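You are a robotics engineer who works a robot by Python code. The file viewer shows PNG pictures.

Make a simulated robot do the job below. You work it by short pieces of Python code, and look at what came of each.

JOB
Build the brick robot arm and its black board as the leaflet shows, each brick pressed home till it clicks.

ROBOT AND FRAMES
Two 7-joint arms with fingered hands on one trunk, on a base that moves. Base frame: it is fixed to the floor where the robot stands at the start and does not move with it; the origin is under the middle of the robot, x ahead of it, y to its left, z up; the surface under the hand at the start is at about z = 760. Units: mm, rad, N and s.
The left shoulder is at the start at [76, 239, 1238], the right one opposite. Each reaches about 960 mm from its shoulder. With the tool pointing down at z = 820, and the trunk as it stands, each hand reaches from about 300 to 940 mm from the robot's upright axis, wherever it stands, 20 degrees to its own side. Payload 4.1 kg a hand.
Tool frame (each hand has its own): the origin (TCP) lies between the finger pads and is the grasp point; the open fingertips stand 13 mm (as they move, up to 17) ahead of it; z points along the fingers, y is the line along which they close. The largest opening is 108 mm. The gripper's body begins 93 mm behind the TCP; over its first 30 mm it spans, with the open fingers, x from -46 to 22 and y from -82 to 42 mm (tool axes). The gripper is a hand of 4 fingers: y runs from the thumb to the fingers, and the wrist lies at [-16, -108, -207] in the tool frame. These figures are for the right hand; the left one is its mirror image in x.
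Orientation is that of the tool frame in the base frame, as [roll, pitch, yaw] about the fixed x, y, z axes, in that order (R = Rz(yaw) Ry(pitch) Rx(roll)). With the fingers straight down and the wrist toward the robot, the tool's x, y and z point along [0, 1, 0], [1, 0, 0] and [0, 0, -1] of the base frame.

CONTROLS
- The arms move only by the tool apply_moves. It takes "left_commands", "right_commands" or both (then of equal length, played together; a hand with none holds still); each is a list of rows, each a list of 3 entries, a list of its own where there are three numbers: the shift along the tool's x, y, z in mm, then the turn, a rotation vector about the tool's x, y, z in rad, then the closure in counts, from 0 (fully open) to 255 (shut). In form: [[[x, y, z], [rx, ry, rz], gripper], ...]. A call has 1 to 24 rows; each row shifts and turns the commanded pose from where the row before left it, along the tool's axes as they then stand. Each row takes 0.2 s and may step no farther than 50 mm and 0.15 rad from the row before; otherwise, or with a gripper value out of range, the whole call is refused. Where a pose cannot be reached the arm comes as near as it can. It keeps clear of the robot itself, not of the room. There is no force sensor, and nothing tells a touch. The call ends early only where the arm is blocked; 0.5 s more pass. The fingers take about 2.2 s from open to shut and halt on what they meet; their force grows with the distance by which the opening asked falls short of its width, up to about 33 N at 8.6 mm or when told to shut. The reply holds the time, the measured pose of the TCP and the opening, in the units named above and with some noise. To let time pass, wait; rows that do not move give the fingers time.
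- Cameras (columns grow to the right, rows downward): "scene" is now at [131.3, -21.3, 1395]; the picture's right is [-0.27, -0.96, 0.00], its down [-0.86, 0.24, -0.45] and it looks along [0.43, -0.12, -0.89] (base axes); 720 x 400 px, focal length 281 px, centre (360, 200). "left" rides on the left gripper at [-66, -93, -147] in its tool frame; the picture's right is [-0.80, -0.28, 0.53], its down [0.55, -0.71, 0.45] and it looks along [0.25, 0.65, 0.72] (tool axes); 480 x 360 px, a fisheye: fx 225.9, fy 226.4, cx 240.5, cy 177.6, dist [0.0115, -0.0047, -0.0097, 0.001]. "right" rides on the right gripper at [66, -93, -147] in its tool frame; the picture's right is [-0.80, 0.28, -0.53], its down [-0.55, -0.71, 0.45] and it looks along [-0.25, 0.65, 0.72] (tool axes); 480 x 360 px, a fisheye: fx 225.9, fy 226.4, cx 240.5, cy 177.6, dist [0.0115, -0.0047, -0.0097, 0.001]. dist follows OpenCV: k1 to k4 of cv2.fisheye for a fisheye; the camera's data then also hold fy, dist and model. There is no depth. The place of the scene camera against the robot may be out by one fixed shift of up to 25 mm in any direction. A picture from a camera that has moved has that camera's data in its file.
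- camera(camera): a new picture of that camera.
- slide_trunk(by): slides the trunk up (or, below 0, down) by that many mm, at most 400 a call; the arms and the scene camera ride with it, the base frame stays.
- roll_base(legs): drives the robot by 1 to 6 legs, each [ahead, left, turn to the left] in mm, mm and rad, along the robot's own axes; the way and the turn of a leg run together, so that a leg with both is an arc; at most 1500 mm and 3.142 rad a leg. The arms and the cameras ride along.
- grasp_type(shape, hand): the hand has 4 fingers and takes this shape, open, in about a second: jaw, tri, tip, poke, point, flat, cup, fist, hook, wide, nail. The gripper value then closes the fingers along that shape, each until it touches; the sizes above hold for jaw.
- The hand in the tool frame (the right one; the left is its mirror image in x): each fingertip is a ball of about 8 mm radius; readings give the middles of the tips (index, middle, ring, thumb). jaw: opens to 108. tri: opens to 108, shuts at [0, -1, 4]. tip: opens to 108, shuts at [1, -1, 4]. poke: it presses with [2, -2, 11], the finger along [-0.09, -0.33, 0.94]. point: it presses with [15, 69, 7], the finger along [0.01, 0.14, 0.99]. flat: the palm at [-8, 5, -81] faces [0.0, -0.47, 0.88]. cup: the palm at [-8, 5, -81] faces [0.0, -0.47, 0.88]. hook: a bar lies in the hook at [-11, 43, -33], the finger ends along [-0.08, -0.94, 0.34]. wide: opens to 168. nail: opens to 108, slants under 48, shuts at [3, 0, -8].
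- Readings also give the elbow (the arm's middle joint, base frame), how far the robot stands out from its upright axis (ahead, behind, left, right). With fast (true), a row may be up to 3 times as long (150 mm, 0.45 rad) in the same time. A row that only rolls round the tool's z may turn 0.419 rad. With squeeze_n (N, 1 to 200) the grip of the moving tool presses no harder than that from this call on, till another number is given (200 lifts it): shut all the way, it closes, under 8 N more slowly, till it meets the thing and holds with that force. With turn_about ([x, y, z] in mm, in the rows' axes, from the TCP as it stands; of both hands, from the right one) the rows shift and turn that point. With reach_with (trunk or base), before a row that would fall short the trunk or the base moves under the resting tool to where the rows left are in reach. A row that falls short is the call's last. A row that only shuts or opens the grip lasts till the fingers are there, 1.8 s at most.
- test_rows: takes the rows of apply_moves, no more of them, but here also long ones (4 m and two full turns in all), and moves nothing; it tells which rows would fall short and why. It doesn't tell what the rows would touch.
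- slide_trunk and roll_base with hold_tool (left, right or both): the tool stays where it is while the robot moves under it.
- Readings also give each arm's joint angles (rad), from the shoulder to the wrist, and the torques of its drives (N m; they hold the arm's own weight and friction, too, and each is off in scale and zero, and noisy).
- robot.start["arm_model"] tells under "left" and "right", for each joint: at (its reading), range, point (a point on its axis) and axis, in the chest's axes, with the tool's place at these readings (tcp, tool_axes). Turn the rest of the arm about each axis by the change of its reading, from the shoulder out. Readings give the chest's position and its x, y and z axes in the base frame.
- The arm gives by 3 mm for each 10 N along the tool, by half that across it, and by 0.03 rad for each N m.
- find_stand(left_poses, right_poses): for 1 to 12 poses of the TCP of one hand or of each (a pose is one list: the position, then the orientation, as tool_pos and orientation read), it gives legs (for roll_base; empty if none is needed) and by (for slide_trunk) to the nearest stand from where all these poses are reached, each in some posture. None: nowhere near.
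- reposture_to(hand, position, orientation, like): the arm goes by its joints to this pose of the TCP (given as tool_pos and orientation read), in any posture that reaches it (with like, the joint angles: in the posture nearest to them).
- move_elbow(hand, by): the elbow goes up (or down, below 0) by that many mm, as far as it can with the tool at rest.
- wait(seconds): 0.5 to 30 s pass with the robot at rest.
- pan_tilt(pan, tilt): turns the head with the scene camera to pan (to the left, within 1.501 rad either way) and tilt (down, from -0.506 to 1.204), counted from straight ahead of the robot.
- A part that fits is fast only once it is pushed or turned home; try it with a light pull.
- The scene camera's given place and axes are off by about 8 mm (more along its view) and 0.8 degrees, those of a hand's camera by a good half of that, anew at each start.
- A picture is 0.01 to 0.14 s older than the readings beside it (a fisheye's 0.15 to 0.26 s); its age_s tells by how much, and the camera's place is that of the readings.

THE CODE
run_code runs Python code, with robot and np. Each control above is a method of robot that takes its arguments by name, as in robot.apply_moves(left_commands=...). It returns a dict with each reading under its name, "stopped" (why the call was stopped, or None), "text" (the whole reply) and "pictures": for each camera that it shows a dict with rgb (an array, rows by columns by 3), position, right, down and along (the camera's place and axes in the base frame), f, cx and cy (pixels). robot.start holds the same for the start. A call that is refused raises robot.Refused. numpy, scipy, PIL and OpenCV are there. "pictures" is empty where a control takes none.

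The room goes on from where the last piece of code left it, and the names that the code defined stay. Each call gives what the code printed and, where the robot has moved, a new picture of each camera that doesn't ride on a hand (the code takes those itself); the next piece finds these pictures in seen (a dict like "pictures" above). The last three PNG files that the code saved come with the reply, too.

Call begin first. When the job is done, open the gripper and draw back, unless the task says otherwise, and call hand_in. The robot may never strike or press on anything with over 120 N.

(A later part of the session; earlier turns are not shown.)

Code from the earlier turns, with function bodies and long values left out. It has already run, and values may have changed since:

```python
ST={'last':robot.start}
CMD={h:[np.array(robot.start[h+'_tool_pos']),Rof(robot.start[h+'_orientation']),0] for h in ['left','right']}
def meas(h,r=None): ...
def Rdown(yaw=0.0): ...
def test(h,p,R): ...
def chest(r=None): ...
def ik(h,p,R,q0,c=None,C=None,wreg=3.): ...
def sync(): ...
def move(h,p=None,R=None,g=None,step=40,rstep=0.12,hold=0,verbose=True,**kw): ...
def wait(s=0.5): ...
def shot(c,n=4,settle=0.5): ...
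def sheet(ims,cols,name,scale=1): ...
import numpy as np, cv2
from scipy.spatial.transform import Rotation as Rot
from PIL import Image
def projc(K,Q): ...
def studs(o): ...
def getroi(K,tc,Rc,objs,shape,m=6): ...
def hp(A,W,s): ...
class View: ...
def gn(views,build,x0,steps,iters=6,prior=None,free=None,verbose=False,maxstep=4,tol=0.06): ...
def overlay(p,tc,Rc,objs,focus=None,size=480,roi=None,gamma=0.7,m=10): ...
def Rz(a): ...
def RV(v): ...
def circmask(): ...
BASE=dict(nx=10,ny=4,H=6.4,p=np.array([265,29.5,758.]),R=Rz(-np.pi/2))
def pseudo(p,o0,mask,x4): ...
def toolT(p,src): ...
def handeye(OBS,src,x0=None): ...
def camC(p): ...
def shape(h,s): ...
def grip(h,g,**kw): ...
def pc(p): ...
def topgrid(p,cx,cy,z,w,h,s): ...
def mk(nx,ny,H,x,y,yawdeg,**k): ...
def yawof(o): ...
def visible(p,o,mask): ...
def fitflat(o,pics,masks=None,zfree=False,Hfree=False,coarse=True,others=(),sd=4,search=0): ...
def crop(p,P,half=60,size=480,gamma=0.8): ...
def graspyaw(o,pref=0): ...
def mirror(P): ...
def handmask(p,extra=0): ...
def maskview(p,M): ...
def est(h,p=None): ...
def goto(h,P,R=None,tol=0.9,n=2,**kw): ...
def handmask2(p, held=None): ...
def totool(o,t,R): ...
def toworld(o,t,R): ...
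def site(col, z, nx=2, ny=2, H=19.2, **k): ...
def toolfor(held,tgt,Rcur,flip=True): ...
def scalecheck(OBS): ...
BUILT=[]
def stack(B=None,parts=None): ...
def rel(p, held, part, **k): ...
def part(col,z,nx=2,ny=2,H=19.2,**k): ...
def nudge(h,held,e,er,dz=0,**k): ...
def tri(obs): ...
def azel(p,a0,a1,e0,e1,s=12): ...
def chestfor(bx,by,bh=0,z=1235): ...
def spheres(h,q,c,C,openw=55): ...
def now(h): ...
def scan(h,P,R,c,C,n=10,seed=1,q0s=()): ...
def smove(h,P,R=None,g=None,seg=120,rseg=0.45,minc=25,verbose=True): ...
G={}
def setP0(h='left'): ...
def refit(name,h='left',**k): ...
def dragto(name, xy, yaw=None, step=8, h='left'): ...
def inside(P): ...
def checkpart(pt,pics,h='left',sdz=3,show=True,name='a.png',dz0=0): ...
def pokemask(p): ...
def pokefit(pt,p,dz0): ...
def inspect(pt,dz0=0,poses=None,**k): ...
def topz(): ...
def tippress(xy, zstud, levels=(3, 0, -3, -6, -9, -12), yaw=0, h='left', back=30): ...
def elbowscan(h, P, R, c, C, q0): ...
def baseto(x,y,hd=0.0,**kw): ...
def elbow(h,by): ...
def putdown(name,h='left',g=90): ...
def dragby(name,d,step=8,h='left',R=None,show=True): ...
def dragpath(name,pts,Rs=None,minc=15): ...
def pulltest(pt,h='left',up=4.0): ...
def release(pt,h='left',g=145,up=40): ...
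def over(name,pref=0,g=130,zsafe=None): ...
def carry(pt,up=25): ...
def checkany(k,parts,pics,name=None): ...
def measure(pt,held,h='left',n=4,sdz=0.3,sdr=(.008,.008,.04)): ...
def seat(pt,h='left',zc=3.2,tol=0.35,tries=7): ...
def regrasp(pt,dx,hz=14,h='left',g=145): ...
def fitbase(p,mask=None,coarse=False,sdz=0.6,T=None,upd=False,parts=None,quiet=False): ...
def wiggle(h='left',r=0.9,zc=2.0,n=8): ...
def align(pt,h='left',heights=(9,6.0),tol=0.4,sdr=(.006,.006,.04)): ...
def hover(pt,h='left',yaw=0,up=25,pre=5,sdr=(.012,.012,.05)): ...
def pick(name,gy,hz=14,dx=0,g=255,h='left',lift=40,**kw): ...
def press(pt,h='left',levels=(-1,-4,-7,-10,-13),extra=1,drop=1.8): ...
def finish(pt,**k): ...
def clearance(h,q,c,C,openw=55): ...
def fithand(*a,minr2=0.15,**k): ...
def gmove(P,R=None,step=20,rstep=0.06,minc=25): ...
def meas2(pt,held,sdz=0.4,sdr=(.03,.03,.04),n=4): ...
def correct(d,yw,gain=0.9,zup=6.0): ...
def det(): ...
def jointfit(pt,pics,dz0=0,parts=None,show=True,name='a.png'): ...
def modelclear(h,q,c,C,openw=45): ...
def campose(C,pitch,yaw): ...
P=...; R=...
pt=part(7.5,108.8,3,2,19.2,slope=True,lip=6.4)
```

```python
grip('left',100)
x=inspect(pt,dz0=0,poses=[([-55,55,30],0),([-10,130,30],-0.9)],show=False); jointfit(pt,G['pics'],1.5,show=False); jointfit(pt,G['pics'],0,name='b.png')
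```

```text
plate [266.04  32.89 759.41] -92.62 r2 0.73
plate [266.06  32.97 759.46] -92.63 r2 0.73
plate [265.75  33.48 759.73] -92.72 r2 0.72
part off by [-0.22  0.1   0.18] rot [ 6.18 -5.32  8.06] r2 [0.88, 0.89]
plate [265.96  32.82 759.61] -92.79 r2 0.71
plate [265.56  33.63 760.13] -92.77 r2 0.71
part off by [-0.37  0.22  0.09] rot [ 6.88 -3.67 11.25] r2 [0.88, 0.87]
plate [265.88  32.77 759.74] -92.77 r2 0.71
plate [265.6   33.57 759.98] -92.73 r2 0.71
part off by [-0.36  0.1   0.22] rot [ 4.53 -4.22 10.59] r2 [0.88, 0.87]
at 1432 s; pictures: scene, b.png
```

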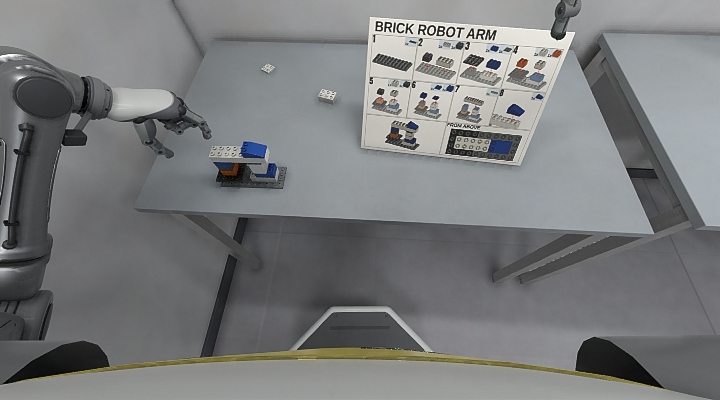

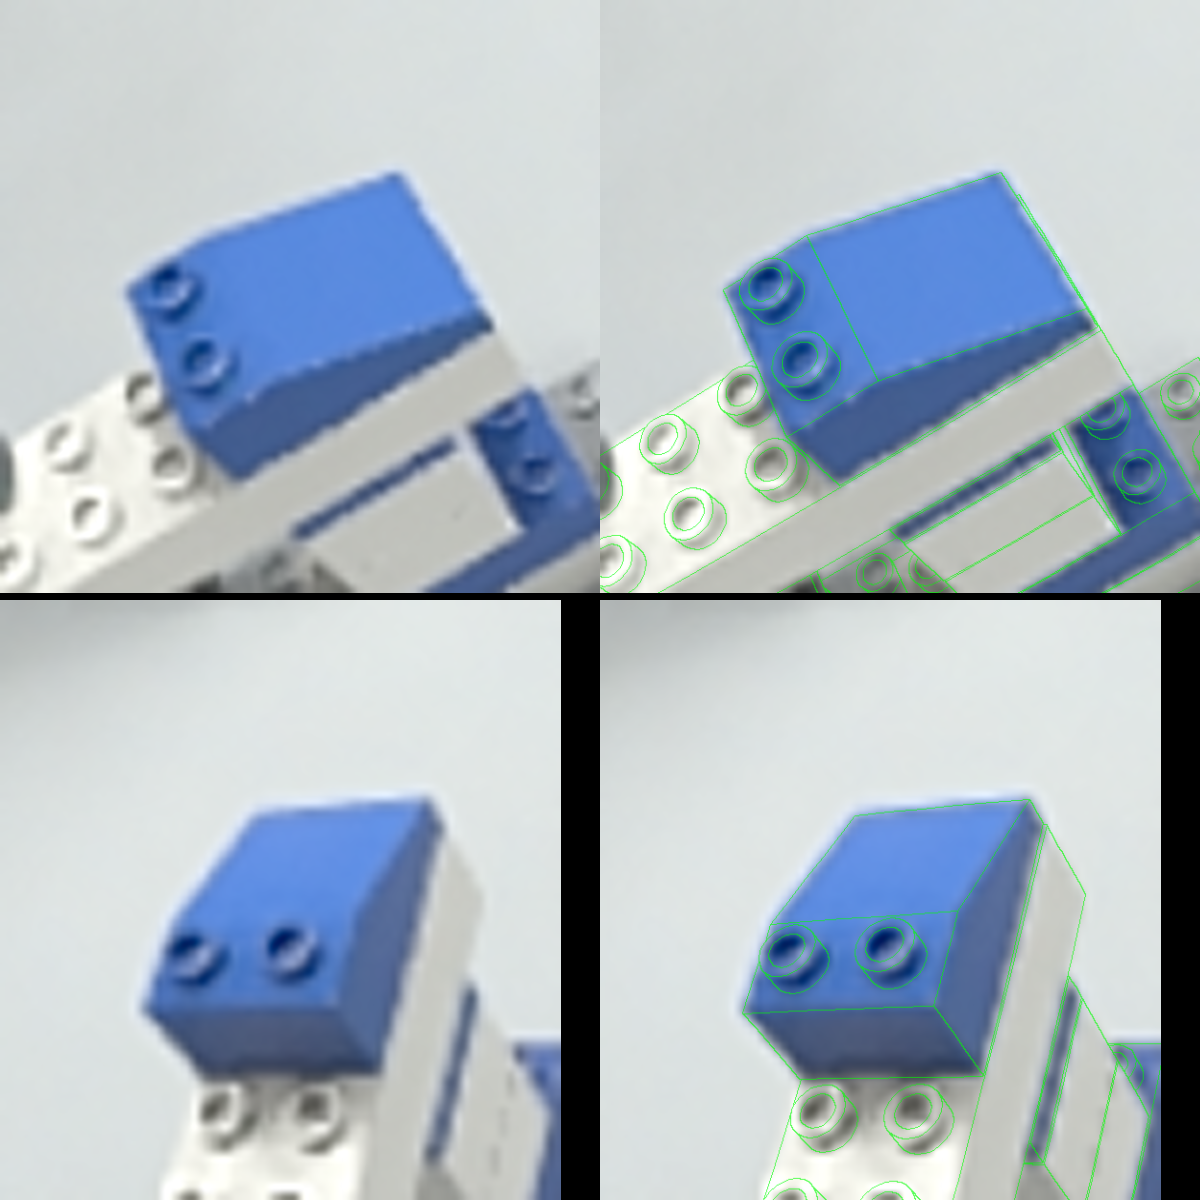

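```python
BUILT.append(pt)
def safemove(P,R,n=5,minm=20):
    p0,R0,_=CMD['left']; p0=p0.copy(); R0=R0.copy(); P=np.array(P,float); rv=Rot.from_matrix(R@R0.T).as_rotvec()
    t=test('left',P,R); assert 'every row is in reach' in t,t
    for i in range(1,n+1):
        Pi=p0+(P-p0)*i/n; Ri=RV(rv*i/n)@R0; c,C=chest()
        q,err,mg=ik('left',Pi,Ri,np.array(ST['last']['left_joint angles']),c,C); mc=modelclear('left',q,c,C); cl=clearance('left',q,c,C)
        assert mc[0]>minm and mc[1]>12 and min(cl['lwall'],cl['table'],cl['leaf'])>25,(mc,cl)
        move('left',Pi,Ri,step=25,verbose=False)
    print(meas('left')[0],modelclear('left',ST['last']['left_joint angles'],*chest()),now('left'),ST['last']['left_joint angles'])
grip('left',170)
safemove([290,180,925],Rdown(0),3)
P,R=campose([140,105,870],0.62,0); safemove(P+[0,5,70],R,3); safemove(P,R,3)
pA=shot('left',8)
def persp(p,P,f=1500,W=1200,Hh=900,gamma=0.8):
    tc,Rc=camC(p); z=np.array(P,float)-tc; z/=np.linalg.norm(z); x=np.cross(z,[0,0,1]); x/=np.linalg.norm(x); y=np.cross(z,x)
    u,v=np.meshgrid(np.arange(W)-W/2,np.arange(Hh)-Hh/2); D=(u[...,None]*x+v[...,None]*y+f*z).reshape(-1,3)
    uv=projc(p,D@Rc).reshape(Hh,W,2).astype(np.float32); I=cv2.remap(p['f32'],uv[...,0],uv[...,1],cv2.INTER_CUBIC)
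    return (np.clip(I/np.percentile(I,99.8),0,1)**gamma*255).astype(np.uint8)
Image.fromarray(persp(pA,BASE['p']+[0,10,68],f=950,W=1200,Hh=1000,gamma=.7)).save('a.png'); Image.fromarray(pA['rgb']).resize((960,720)).save('b.png')
```

```text
Traceback (most recent call last):
  File "code152", line 12, in <module>
    safemove([290,180,925],Rdown(0),3)
    ~~~~~~~~^^^^^^^^^^^^^^^^^^^^^^^^^^
  File "code152", line 8, in safemove
    assert mc[0]>minm and mc[1]>12 and min(cl['lwall'],cl['table'],cl['leaf'])>25,(mc,cl)
           ^^^^^^^^^^^^^^^^^^^^^^^^^^^^^^^^^^^^^^^^^^^^^^^^^^^^^^^^^^^^^^^^^^^^^^
AssertionError: ((48, 153), {'leaf': 383, 'lwall': 6, 'fwall': 524, 'table': 212, 'model': 159})
at 1434 s; pictures: scene
```

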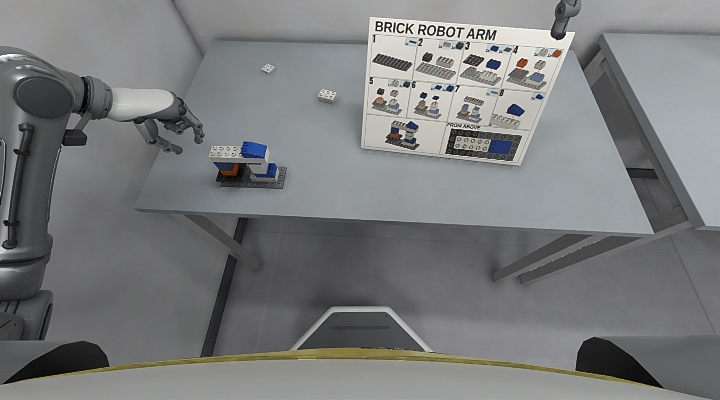

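```python
print(now('left'),ST['last']['left_elbow'])
elbow('left',-80); sync()
def safemove(P,R,n=5,minm=20):
    p0,R0,_=CMD['left']; p0=p0.copy(); R0=R0.copy(); P=np.array(P,float); rv=Rot.from_matrix(R@R0.T).as_rotvec()
    t=test('left',P,R); assert 'every row is in reach' in t,t
    for i in range(1,n+1):
        Pi=p0+(P-p0)*i/n; Ri=RV(rv*i/n)@R0; c,C=chest()
        q,err,mg=ik('left',Pi,Ri,np.array(ST['last']['left_joint angles']),c,C); mc=modelclear('left',q,c,C); cl=now('left')
        assert mc[0]>minm and mc[1]>12 and min(cl['lwall'],cl['table'],cl['leaf'])>40,(mc,cl)
        move('left',Pi,Ri,step=25,verbose=False)
    print(meas('left')[0],modelclear('left',ST['last']['left_joint angles'],*chest()),now('left'),ST['last']['left_joint angles'])
safemove([270,130,930],Rdown(0),4)
safemove([290,180,925],Rdown(0),2)
P,R=campose([140,105,870],0.62,0); safemove(P+[0,5,70],R,4); safemove(P,R,4)
pA=shot('left',8)
def persp(p,P,f=1500,W=1200,Hh=900,gamma=0.8):
    tc,Rc=camC(p); z=np.array(P,float)-tc; z/=np.linalg.norm(z); x=np.cross(z,[0,0,1]); x/=np.linalg.norm(x); y=np.cross(z,x)
    u,v=np.meshgrid(np.arange(W)-W/2,np.arange(Hh)-Hh/2); D=(u[...,None]*x+v[...,None]*y+f*z).reshape(-1,3)
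    uv=projc(p,D@Rc).reshape(Hh,W,2).astype(np.float32); I=cv2.remap(p['f32'],uv[...,0],uv[...,1],cv2.INTER_CUBIC)
    return (np.clip(I/np.percentile(I,99.8),0,1)**gamma*255).astype(np.uint8)
Image.fromarray(persp(pA,BASE['p']+[0,10,68],f=850,W=1200,Hh=1000,gamma=.7)).save('a.png'); Image.fromarray(pA['rgb']).resize((960,720)).save('b.png')
```

```text
{'leaf': 365, 'lwall': 91, 'fwall': 542, 'table': 211, 'model': 155} [-107.5, 265.3, 960.8]
elbow [-61.6, 153.0, 904.2] [0.251, 0.38, 0.307, 2.162, 0.976, -1.957, -0.539] {'leaf': 364, 'lwall': 93, 'fwall': 540, 'table': 193, 'model': 154} None
[269.6 129.6 929. ] (61, 166) {'leaf': 391, 'lwall': 194, 'fwall': 525, 'table': 212, 'model': 161} [0.185, 0.422, 0.063, 2.283, 0.384, -1.778, 0.274]
[291.  180.6 925.2] (90, 161) {'leaf': 432, 'lwall': 148, 'fwall': 507, 'table': 214, 'model': 167} [0.199, 0.483, 0.15, 2.164, 0.476, -1.703, 0.199]
[298.7 176.3 869.5] (59, 96) {'leaf': 425, 'lwall': 158, 'fwall': 519, 'table': 143, 'model': 95} [-0.145, 0.22, 0.182, 2.142, 0.37, -0.763, -0.096]
[300.  173.2 800.4] (43, 26) {'leaf': 403, 'lwall': 159, 'fwall': 518, 'table': 73, 'model': 74} [-0.185, 0.215, 0.127, 1.981, 0.405, -0.562, -0.166]
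at 1447 s; pictures: scene, a.png, b.png
```

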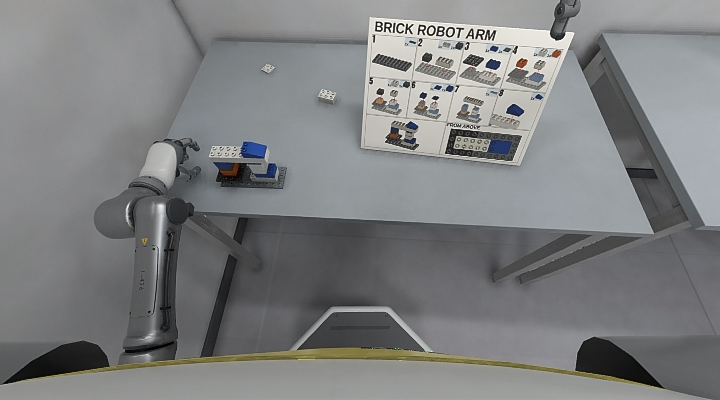

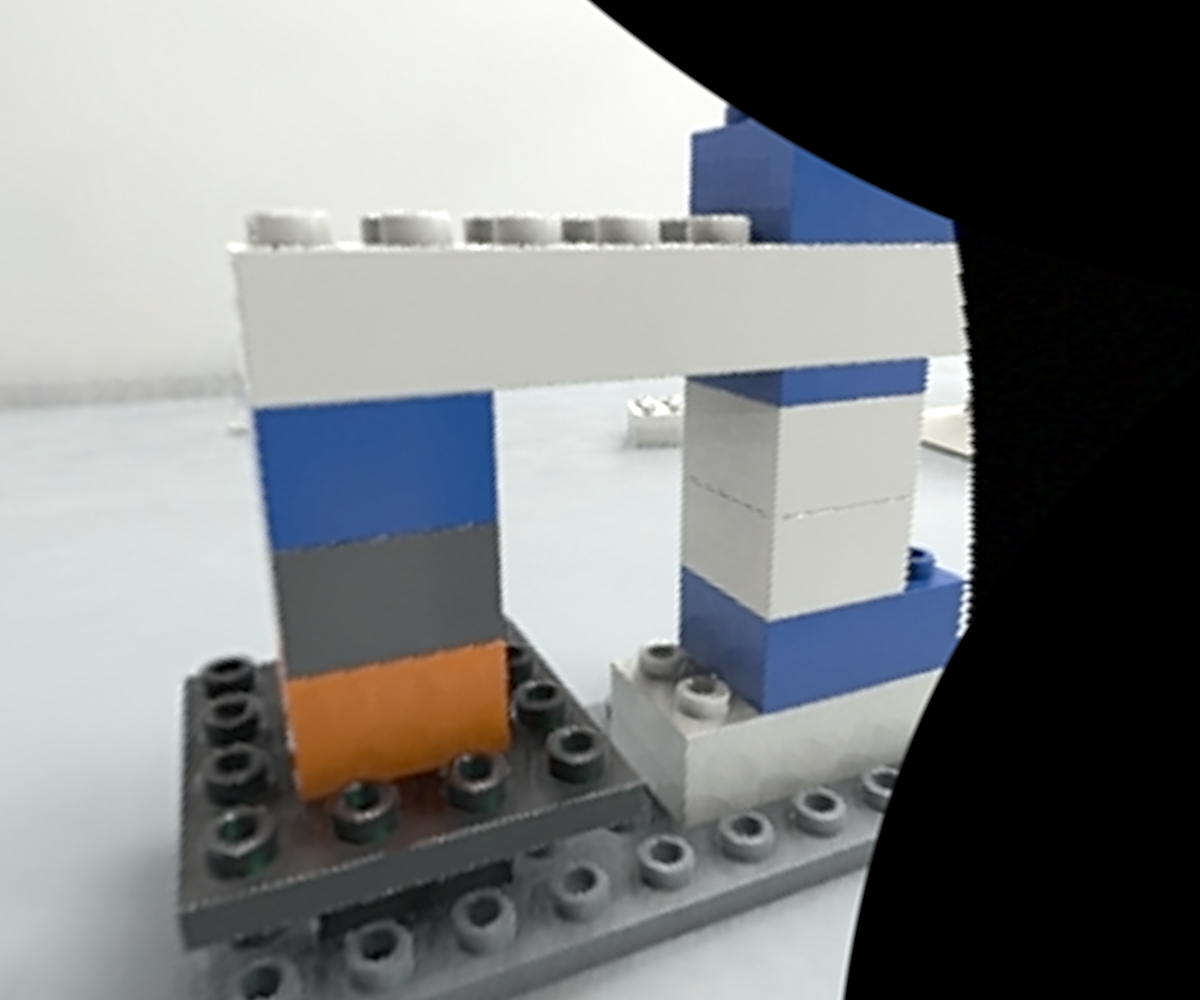

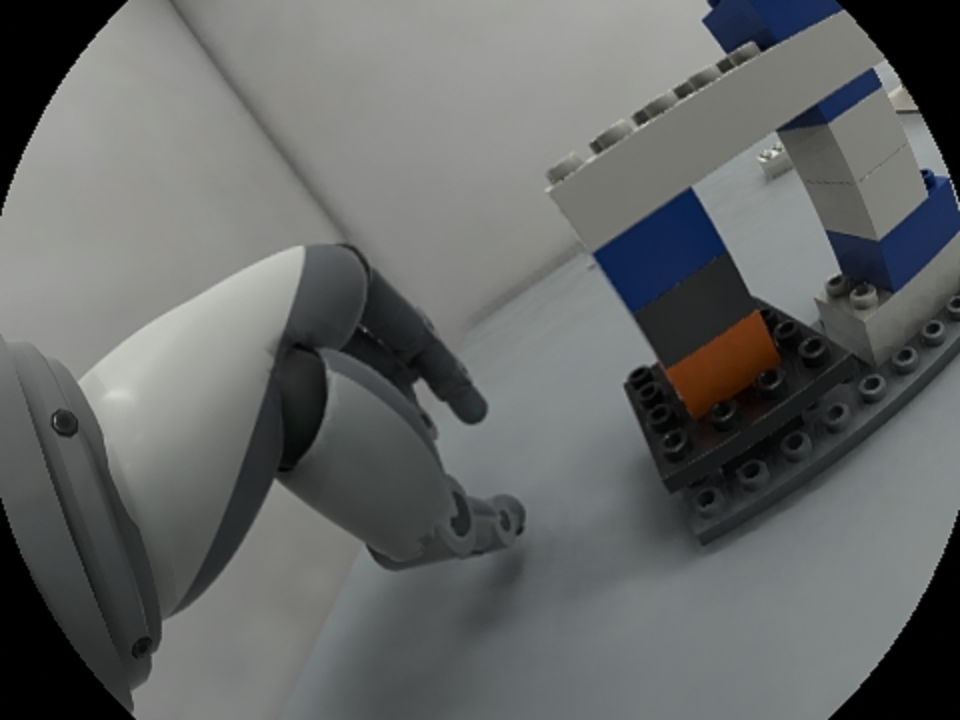

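```python
def heights(p):
    B=fitbase(p,parts=BUILT,coarse=True,sdz=2); T=camC(p); n=len(BUILT)
    def build(x,i): return stack(dict(B,p=B['p']+x[n:n+3],R=RV(x[n+3:])@B['R']),[dict(o,p=o['p']+[0,0,x[k]]) for k,o in enumerate(BUILT)]),*T,None
    x0=np.zeros(n+6); v=View(p,build(x0,0)[0],*T,mask=handmask2(p)[1])
    x,sd=gn([v],build,x0,[.3]*n+[.3,.3,.3,.004,.004,.004],iters=6,prior=(x0,[2]*n+[2,2,2,.005,.005,.01]))
    print('dz',np.round(x[:n],2),'rest',x[n:],'r2',v.r2); return build(x,0)[0]
print([(o['nx'],o['ny'],round(float(o['p'][2]),1)) for o in BUILT])
S=heights(pA); Image.fromarray(overlay(pA,*camC(pA),S,size=900,m=8)).save('b.png')
P,R=campose([120,95,835],0.85,0); safemove(P,R,4); pB=shot('left',8); heights(pB)
Image.fromarray(persp(pB,BASE['p']+[0,10,58],f=950,W=1200,Hh=1000,gamma=.55)).save('a.png')
```

```text
[(2, 2, 6.4), (4, 2, 6.4), (4, 4, 25.6), (3, 2, 25.6), (2, 2, 32.0), (2, 2, 44.8), (2, 2, 51.2), (2, 2, 64.0), (2, 2, 70.4), (2, 2, 83.2), (8, 2, 89.6), (3, 2, 108.8)]
plate [266.62  33.73 759.81] -92.83 r2 0.63
dz [ 0.53  0.2   0.37 -0.09  0.15 -0.16  0.37  0.08  0.39 -0.08  0.04  0.05] rest [-0.1  -0.22  0.03 -0.    0.   -0.  ] r2 0.654909067212986
[290.5 163.7 804.3] (30, 25) {'leaf': 397, 'lwall': 172, 'fwall': 533, 'table': 51, 'model': 90} [-0.271, 0.229, 0.058, 1.941, 0.51, -0.199, -0.264]
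plate [265.98  32.95 759.95] -93.02 r2 0.68
dz [ 0.16  0.04  0.24  0.08  0.18  0.01  0.11 -0.14  0.05 -0.03 -0.15 -0.04] rest [ 0.25 -0.04  0.09 -0.   -0.01  0.  ] r2 0.6993761490032464
at 1449 s; pictures: scene, b.png, a.png
```

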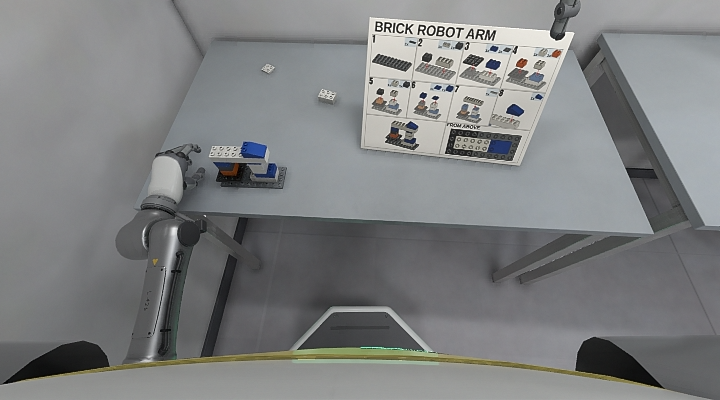

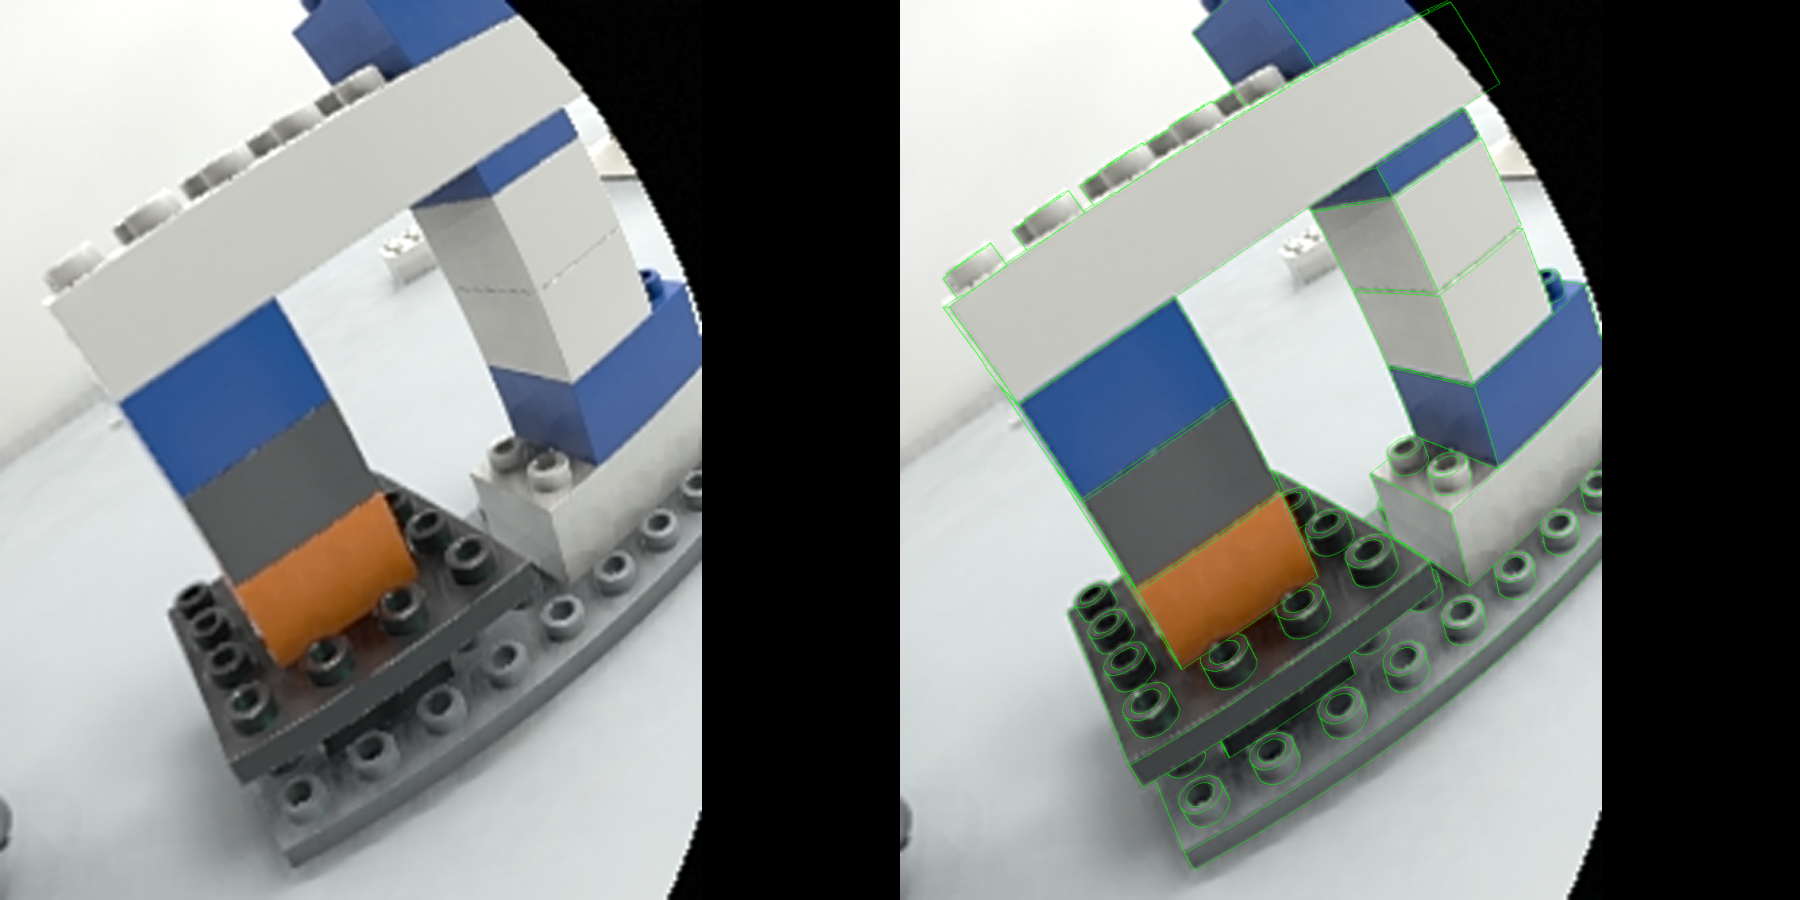

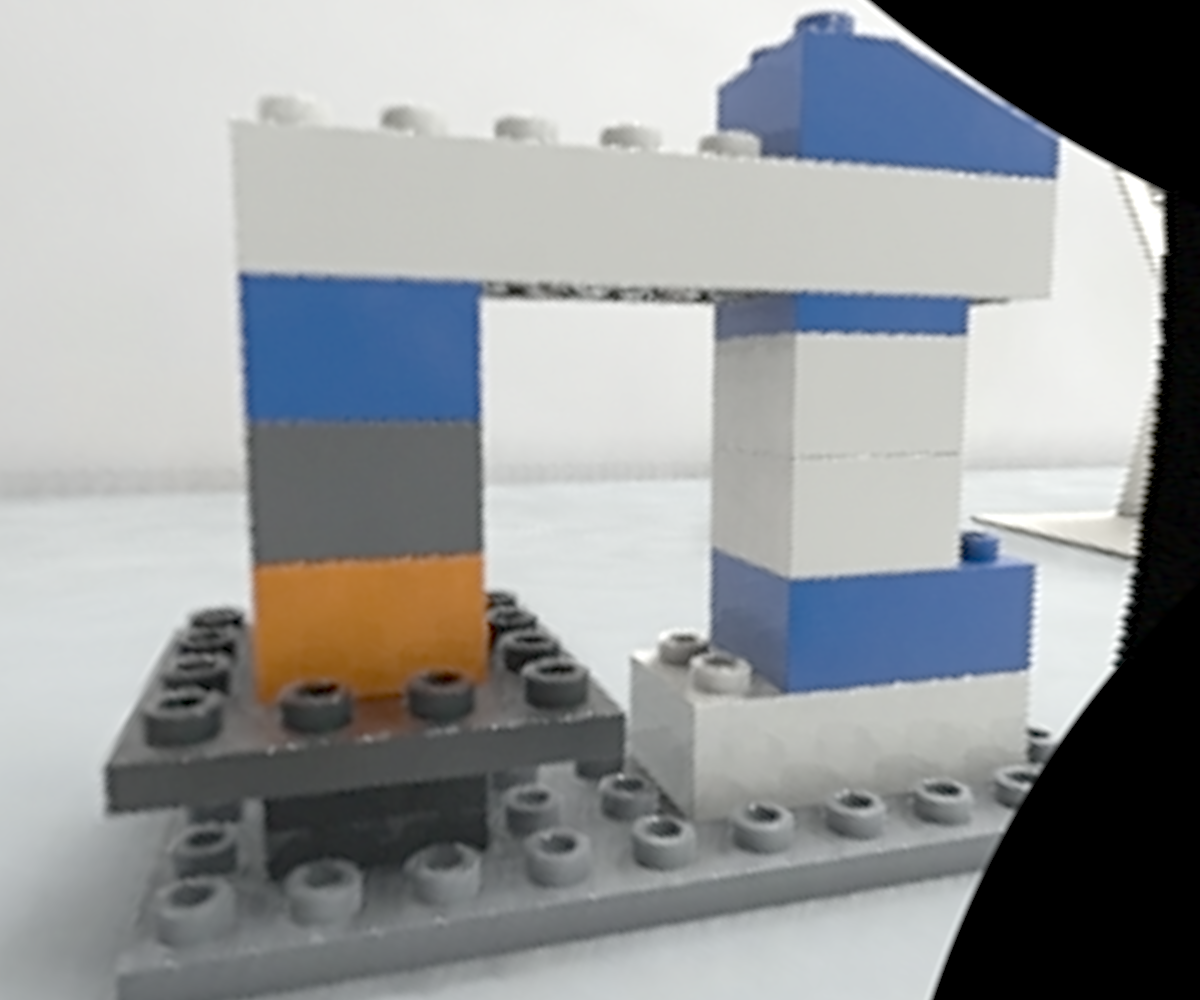

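```python
P,R=campose([140,105,870],0.62,0); safemove(P,R,3); safemove(P+[0,5,70],R,3); safemove([290,180,935],Rdown(0),5)
shape('left','tri'); grip('left',130)
safemove([268,60,940],Rdown(0),2); p=shot('left'); B=fitbase(p,upd=True,coarse=True)
R=Rdown(yawof(BASE)+np.pi/2); Pg=toworld(pt,BASE['p'],BASE['R'])['p']+[0,0,0.5+11+4]+R@np.array([6,1,0])
smove('left',Pg+[0,0,45],R,verbose=False); p=shot('left'); B=fitbase(p,upd=True,coarse=True)
R=Rdown(yawof(BASE)+np.pi/2); Pg=toworld(pt,BASE['p'],BASE['R'])['p']+[0,0,0.5+11+4]+R@np.array([6,1,0])
goto('left',Pg+[0,0,20],R); off=CMD['left'][0]-(Pg+[0,0,20]); move('left',Pg+off,step=8,verbose=False)
grip('left',255,squeeze_n=8); a=shot('left',3); print('gap',ST['last']['left_finger_gap']); Ba=fitbase(a,upd=True,coarse=True)
move('left',Pg+off+[0,0,4],step=1.5,verbose=False); b_=shot('left',3); Bb=fitbase(b_,sdz=5)
print('hand rose',toolT(b_,'both')[0][2]-toolT(a,'both')[0][2],'base rose',Bb['p'][2]-Ba['p'][2])
move('left',Pg+off+[0,0,-0.5],step=1.5,verbose=False); wait(0.5); grip('left',130); move('left',Pg+off+[0,0,50],step=12,verbose=False)
roi=getroi(a,*camC(a),stack(Ba),a['rgb'].shape,10)
sheet([overlay(q,*camC(q),[],size=600,roi=roi)[:,:600] for q in (a,b_)],2,'b.png')
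import os; print([f for f in os.listdir('.') if f.endswith('.png')])
```

```text
[297.2 171.8 800.7] (42, 26) {'leaf': 402, 'lwall': 160, 'fwall': 519, 'table': 73, 'model': 75} [-0.188, 0.218, 0.122, 1.984, 0.396, -0.559, -0.152]
[298.6 177.6 872.1] (58, 95) {'leaf': 423, 'lwall': 157, 'fwall': 519, 'table': 142, 'model': 95} [-0.154, 0.257, 0.155, 2.138, 0.361, -0.744, -0.052]
[289.8 179.7 935.1] (97, 171) {'leaf': 435, 'lwall': 148, 'fwall': 509, 'table': 224, 'model': 176} [0.195, 0.545, 0.12, 2.183, 0.515, -1.698, 0.262]
[267.5  61.2 941.3] (60, 177) {'leaf': 331, 'lwall': 205, 'fwall': 522, 'table': 194, 'model': 169} [0.239, 0.405, -0.134, 2.351, 0.283, -1.852, 0.436]
plate [265.64  33.62 760.15] -92.71 r2 0.67
plate [266.05  33.34 759.42] -92.8 r2 0.77
left goto [265.39  -0.66 903.3 ] left over [0.7  0.31 0.68] [-1.36  2.79 -1.91] cmd offset [-1.22  0.35 -0.18]
gap 27.4
plate [266.17  32.43 759.85] -93.12 r2 0.74
plate [265.82  29.68 761.4 ] -92.61 r2 0.49
hand rose 3.4685274429670017 base rose 1.5526517090905827
['leaf2.png', 'leaf.png', 'a.png', 'leaf1.png', 'room.png', 'c.png', 'scene.png', 'leaf0.png', 'left.png', 'b.png', 'right.png']
at 1476 s; pictures: scene, b.png
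```

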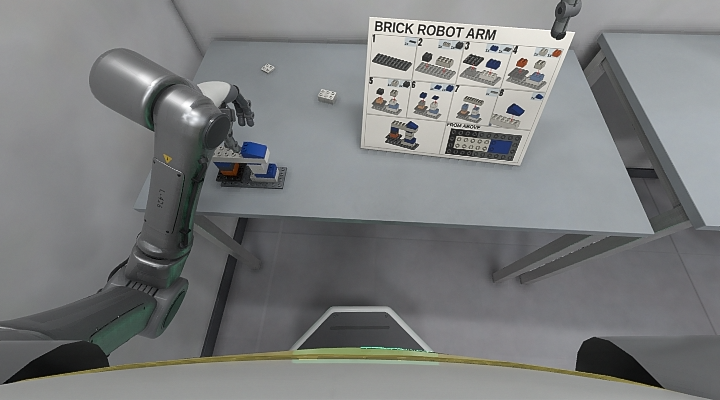

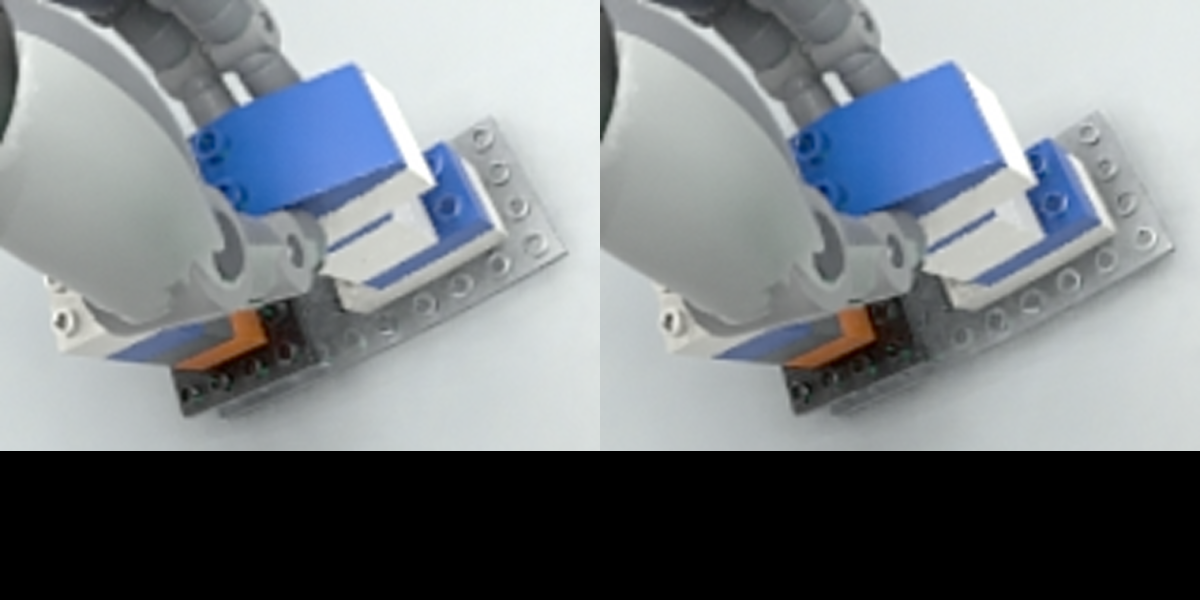

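```python
for f in ('leaf.png','leaf0.png','leaf1.png','leaf2.png'): print(f,Image.open(f).size)
for f,g in (('leaf.png','a.png'),('leaf1.png','b.png'),('leaf2.png','c.png')): Image.open(f).save(g)
```

```text
leaf.png (1470, 1200)
leaf0.png (1470, 660)
leaf1.png (1440, 1140)
leaf2.png (1440, 1200)
at 1476 s; pictures: a.png, b.png, c.png
```

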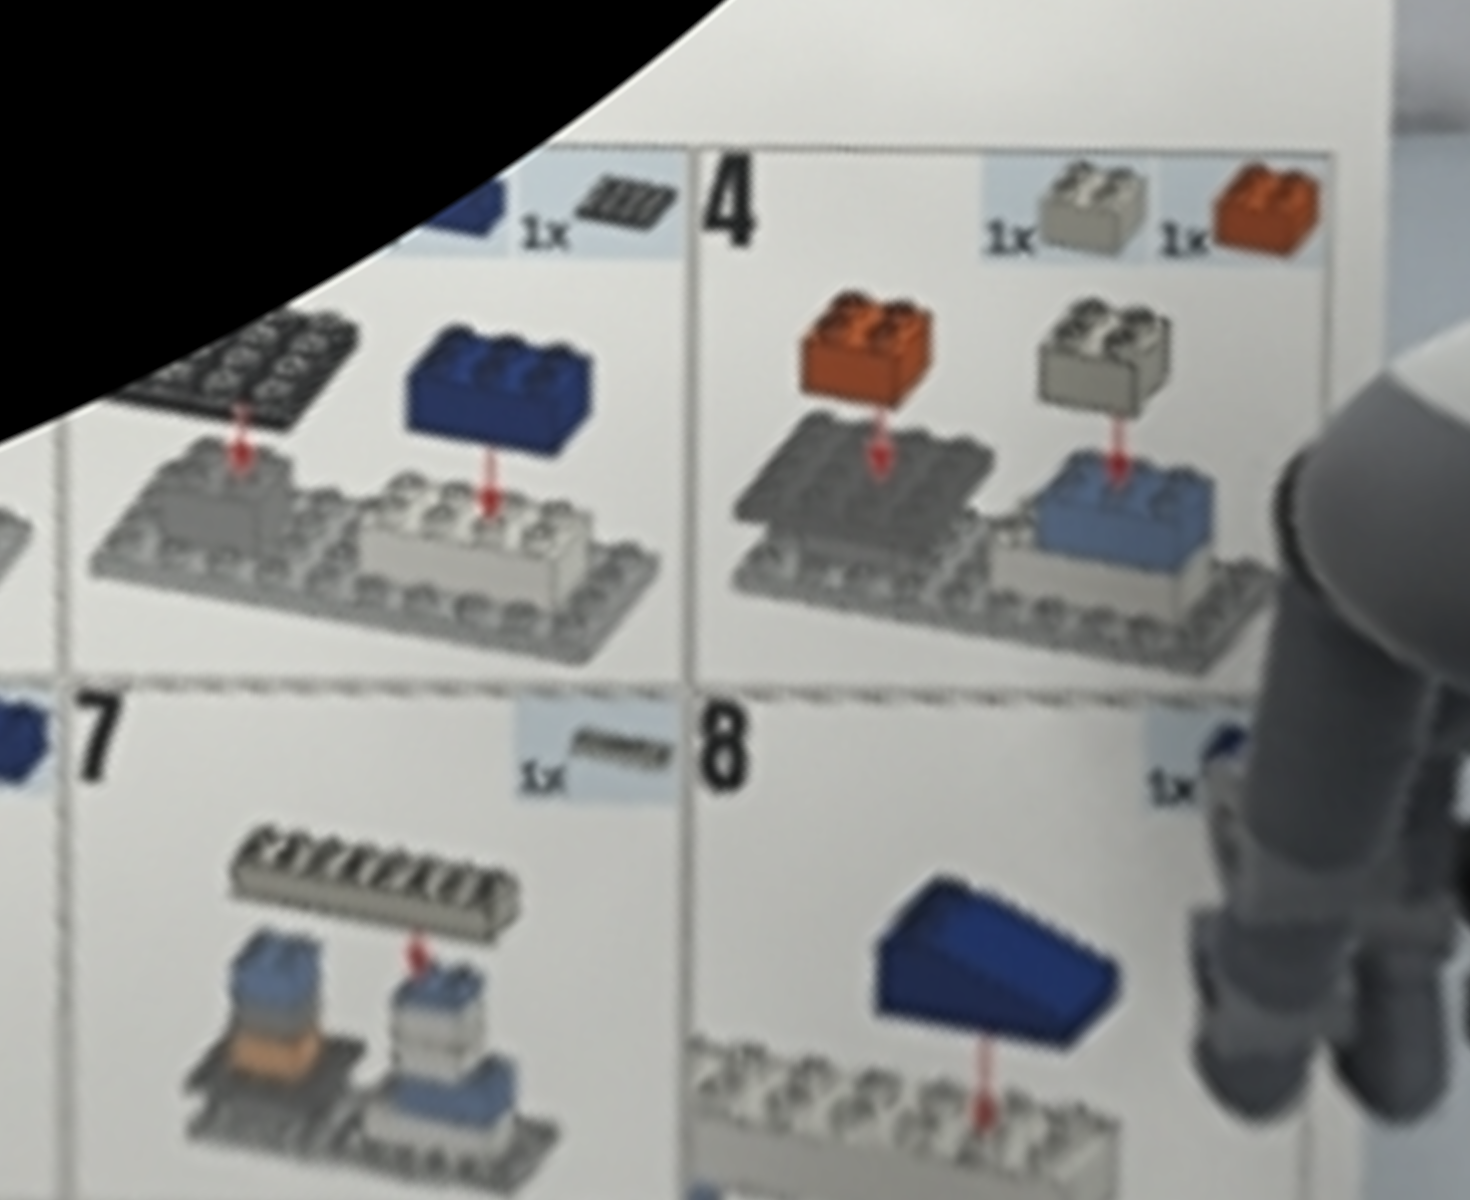

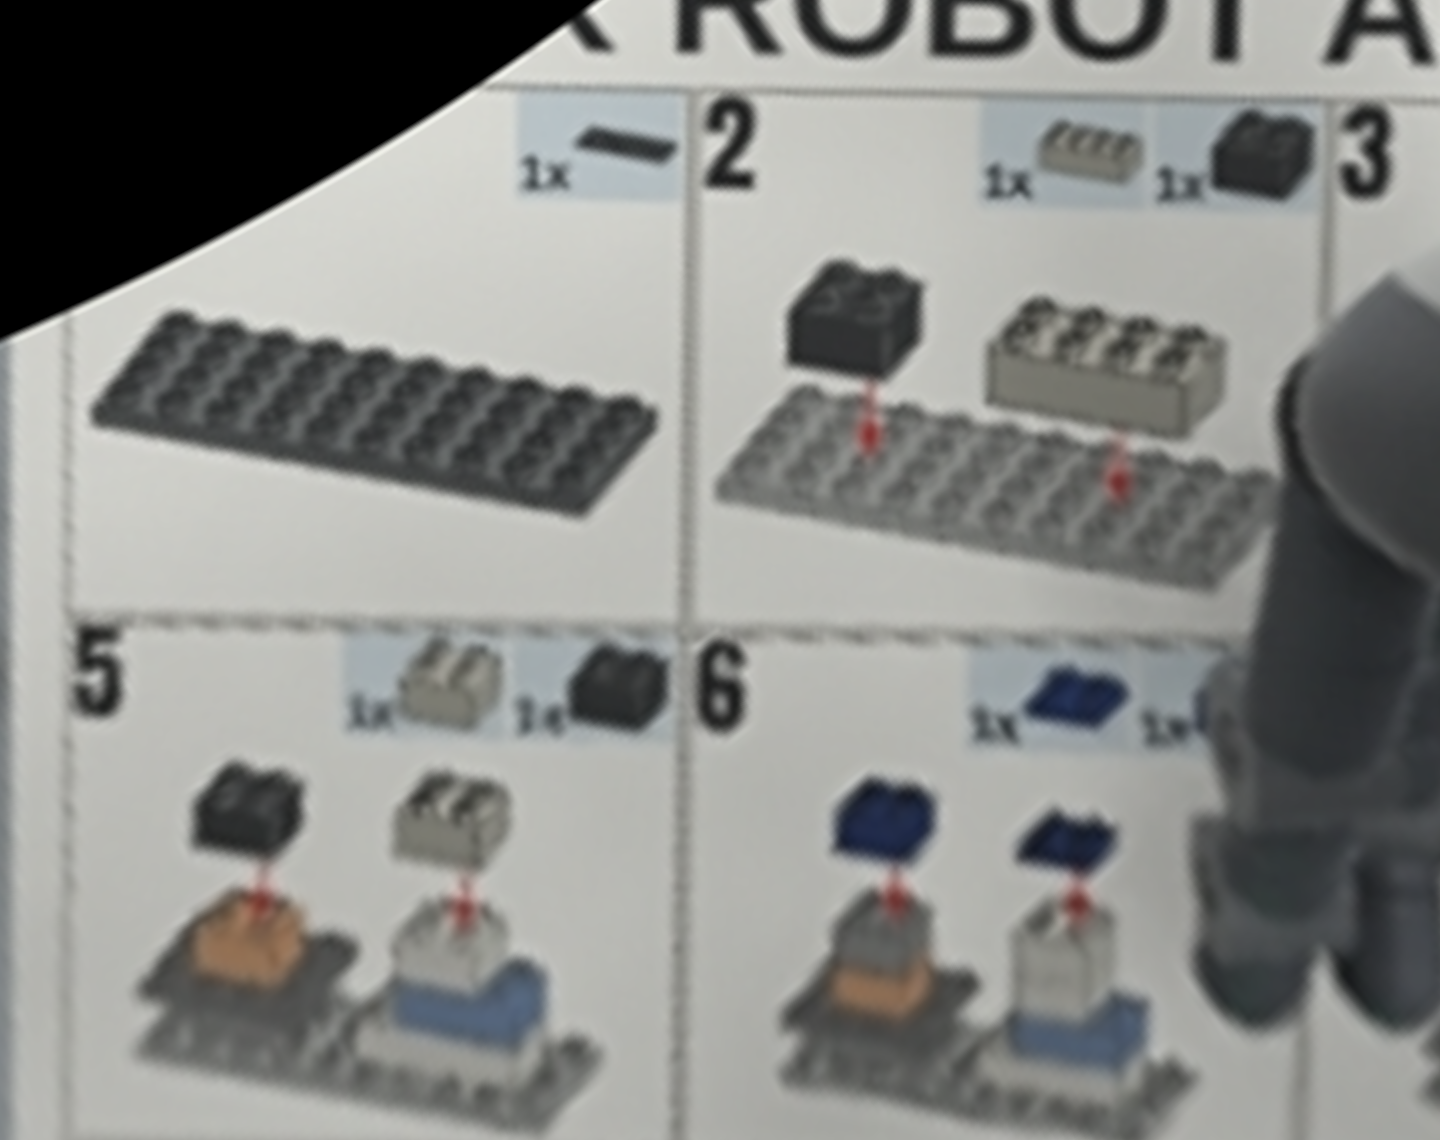

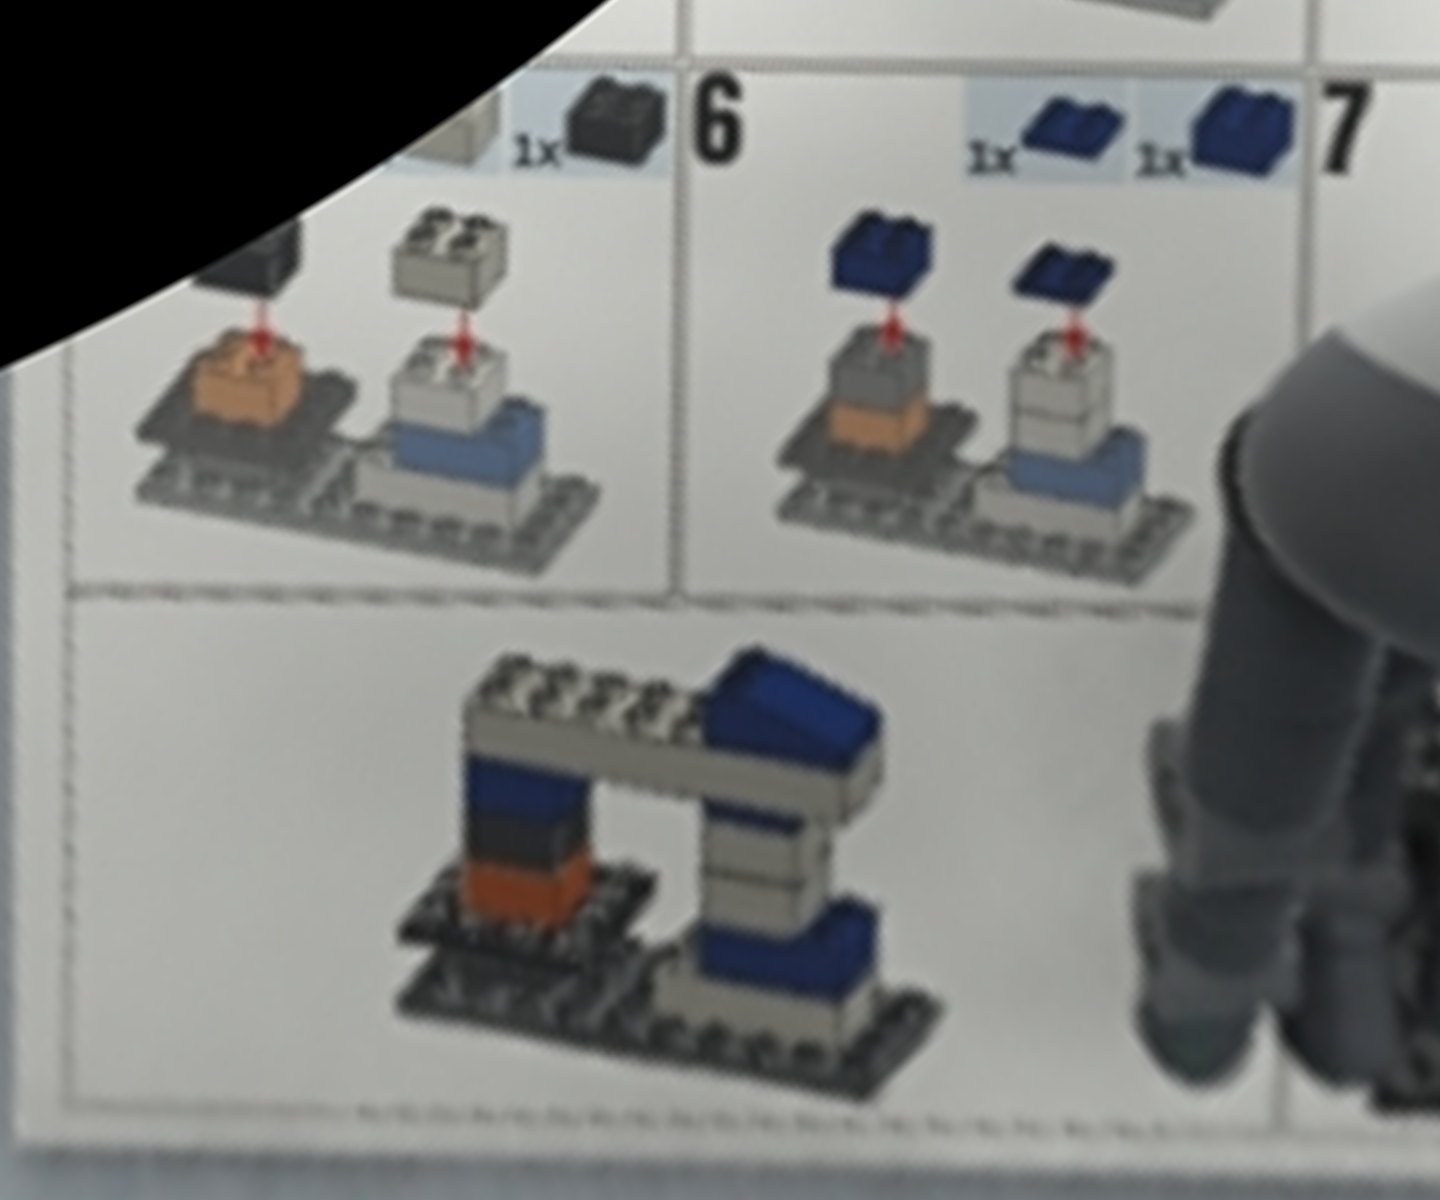

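```python
ps=robot.start['pictures']['scene']; pn=shot('scene',2)
def tv(p,cx,cy,z,w,h,s):
    X,Y=np.meshgrid(cx+h/2-np.arange(int(h*s))/s,cy+w/2-np.arange(int(w*s))/s,indexing='ij'); Q=np.stack([X,Y,np.full_like(X,z)],-1)-np.array(p['position'])
    zz=Q@np.array(p['along']); u=p['cx']+p['f']*(Q@np.array(p['right']))/zz; v=p['cy']+p['f']*(Q@np.array(p['down']))/zz
    im=cv2.remap(np.asarray(p['rgb']),u.astype(np.float32),v.astype(np.float32),cv2.INTER_CUBIC).copy()
    for x_ in range(200,801,100): cv2.putText(im,str(x_),(2,int((cx+h/2-x_)*s)+4),0,0.45,(255,255,0))
    for y_ in range(-300,301,100): cv2.putText(im,str(y_),(int((cy+w/2-y_)*s)-10,14),0,0.45,(255,255,0))
    return im
Image.fromarray(np.hstack([tv(ps,480,-50,764,700,700,1.1),tv(pn,480,-50,764,700,700,1.1)])).save('a.png')
```

```text
at 1477 s; pictures: scene, a.png
```

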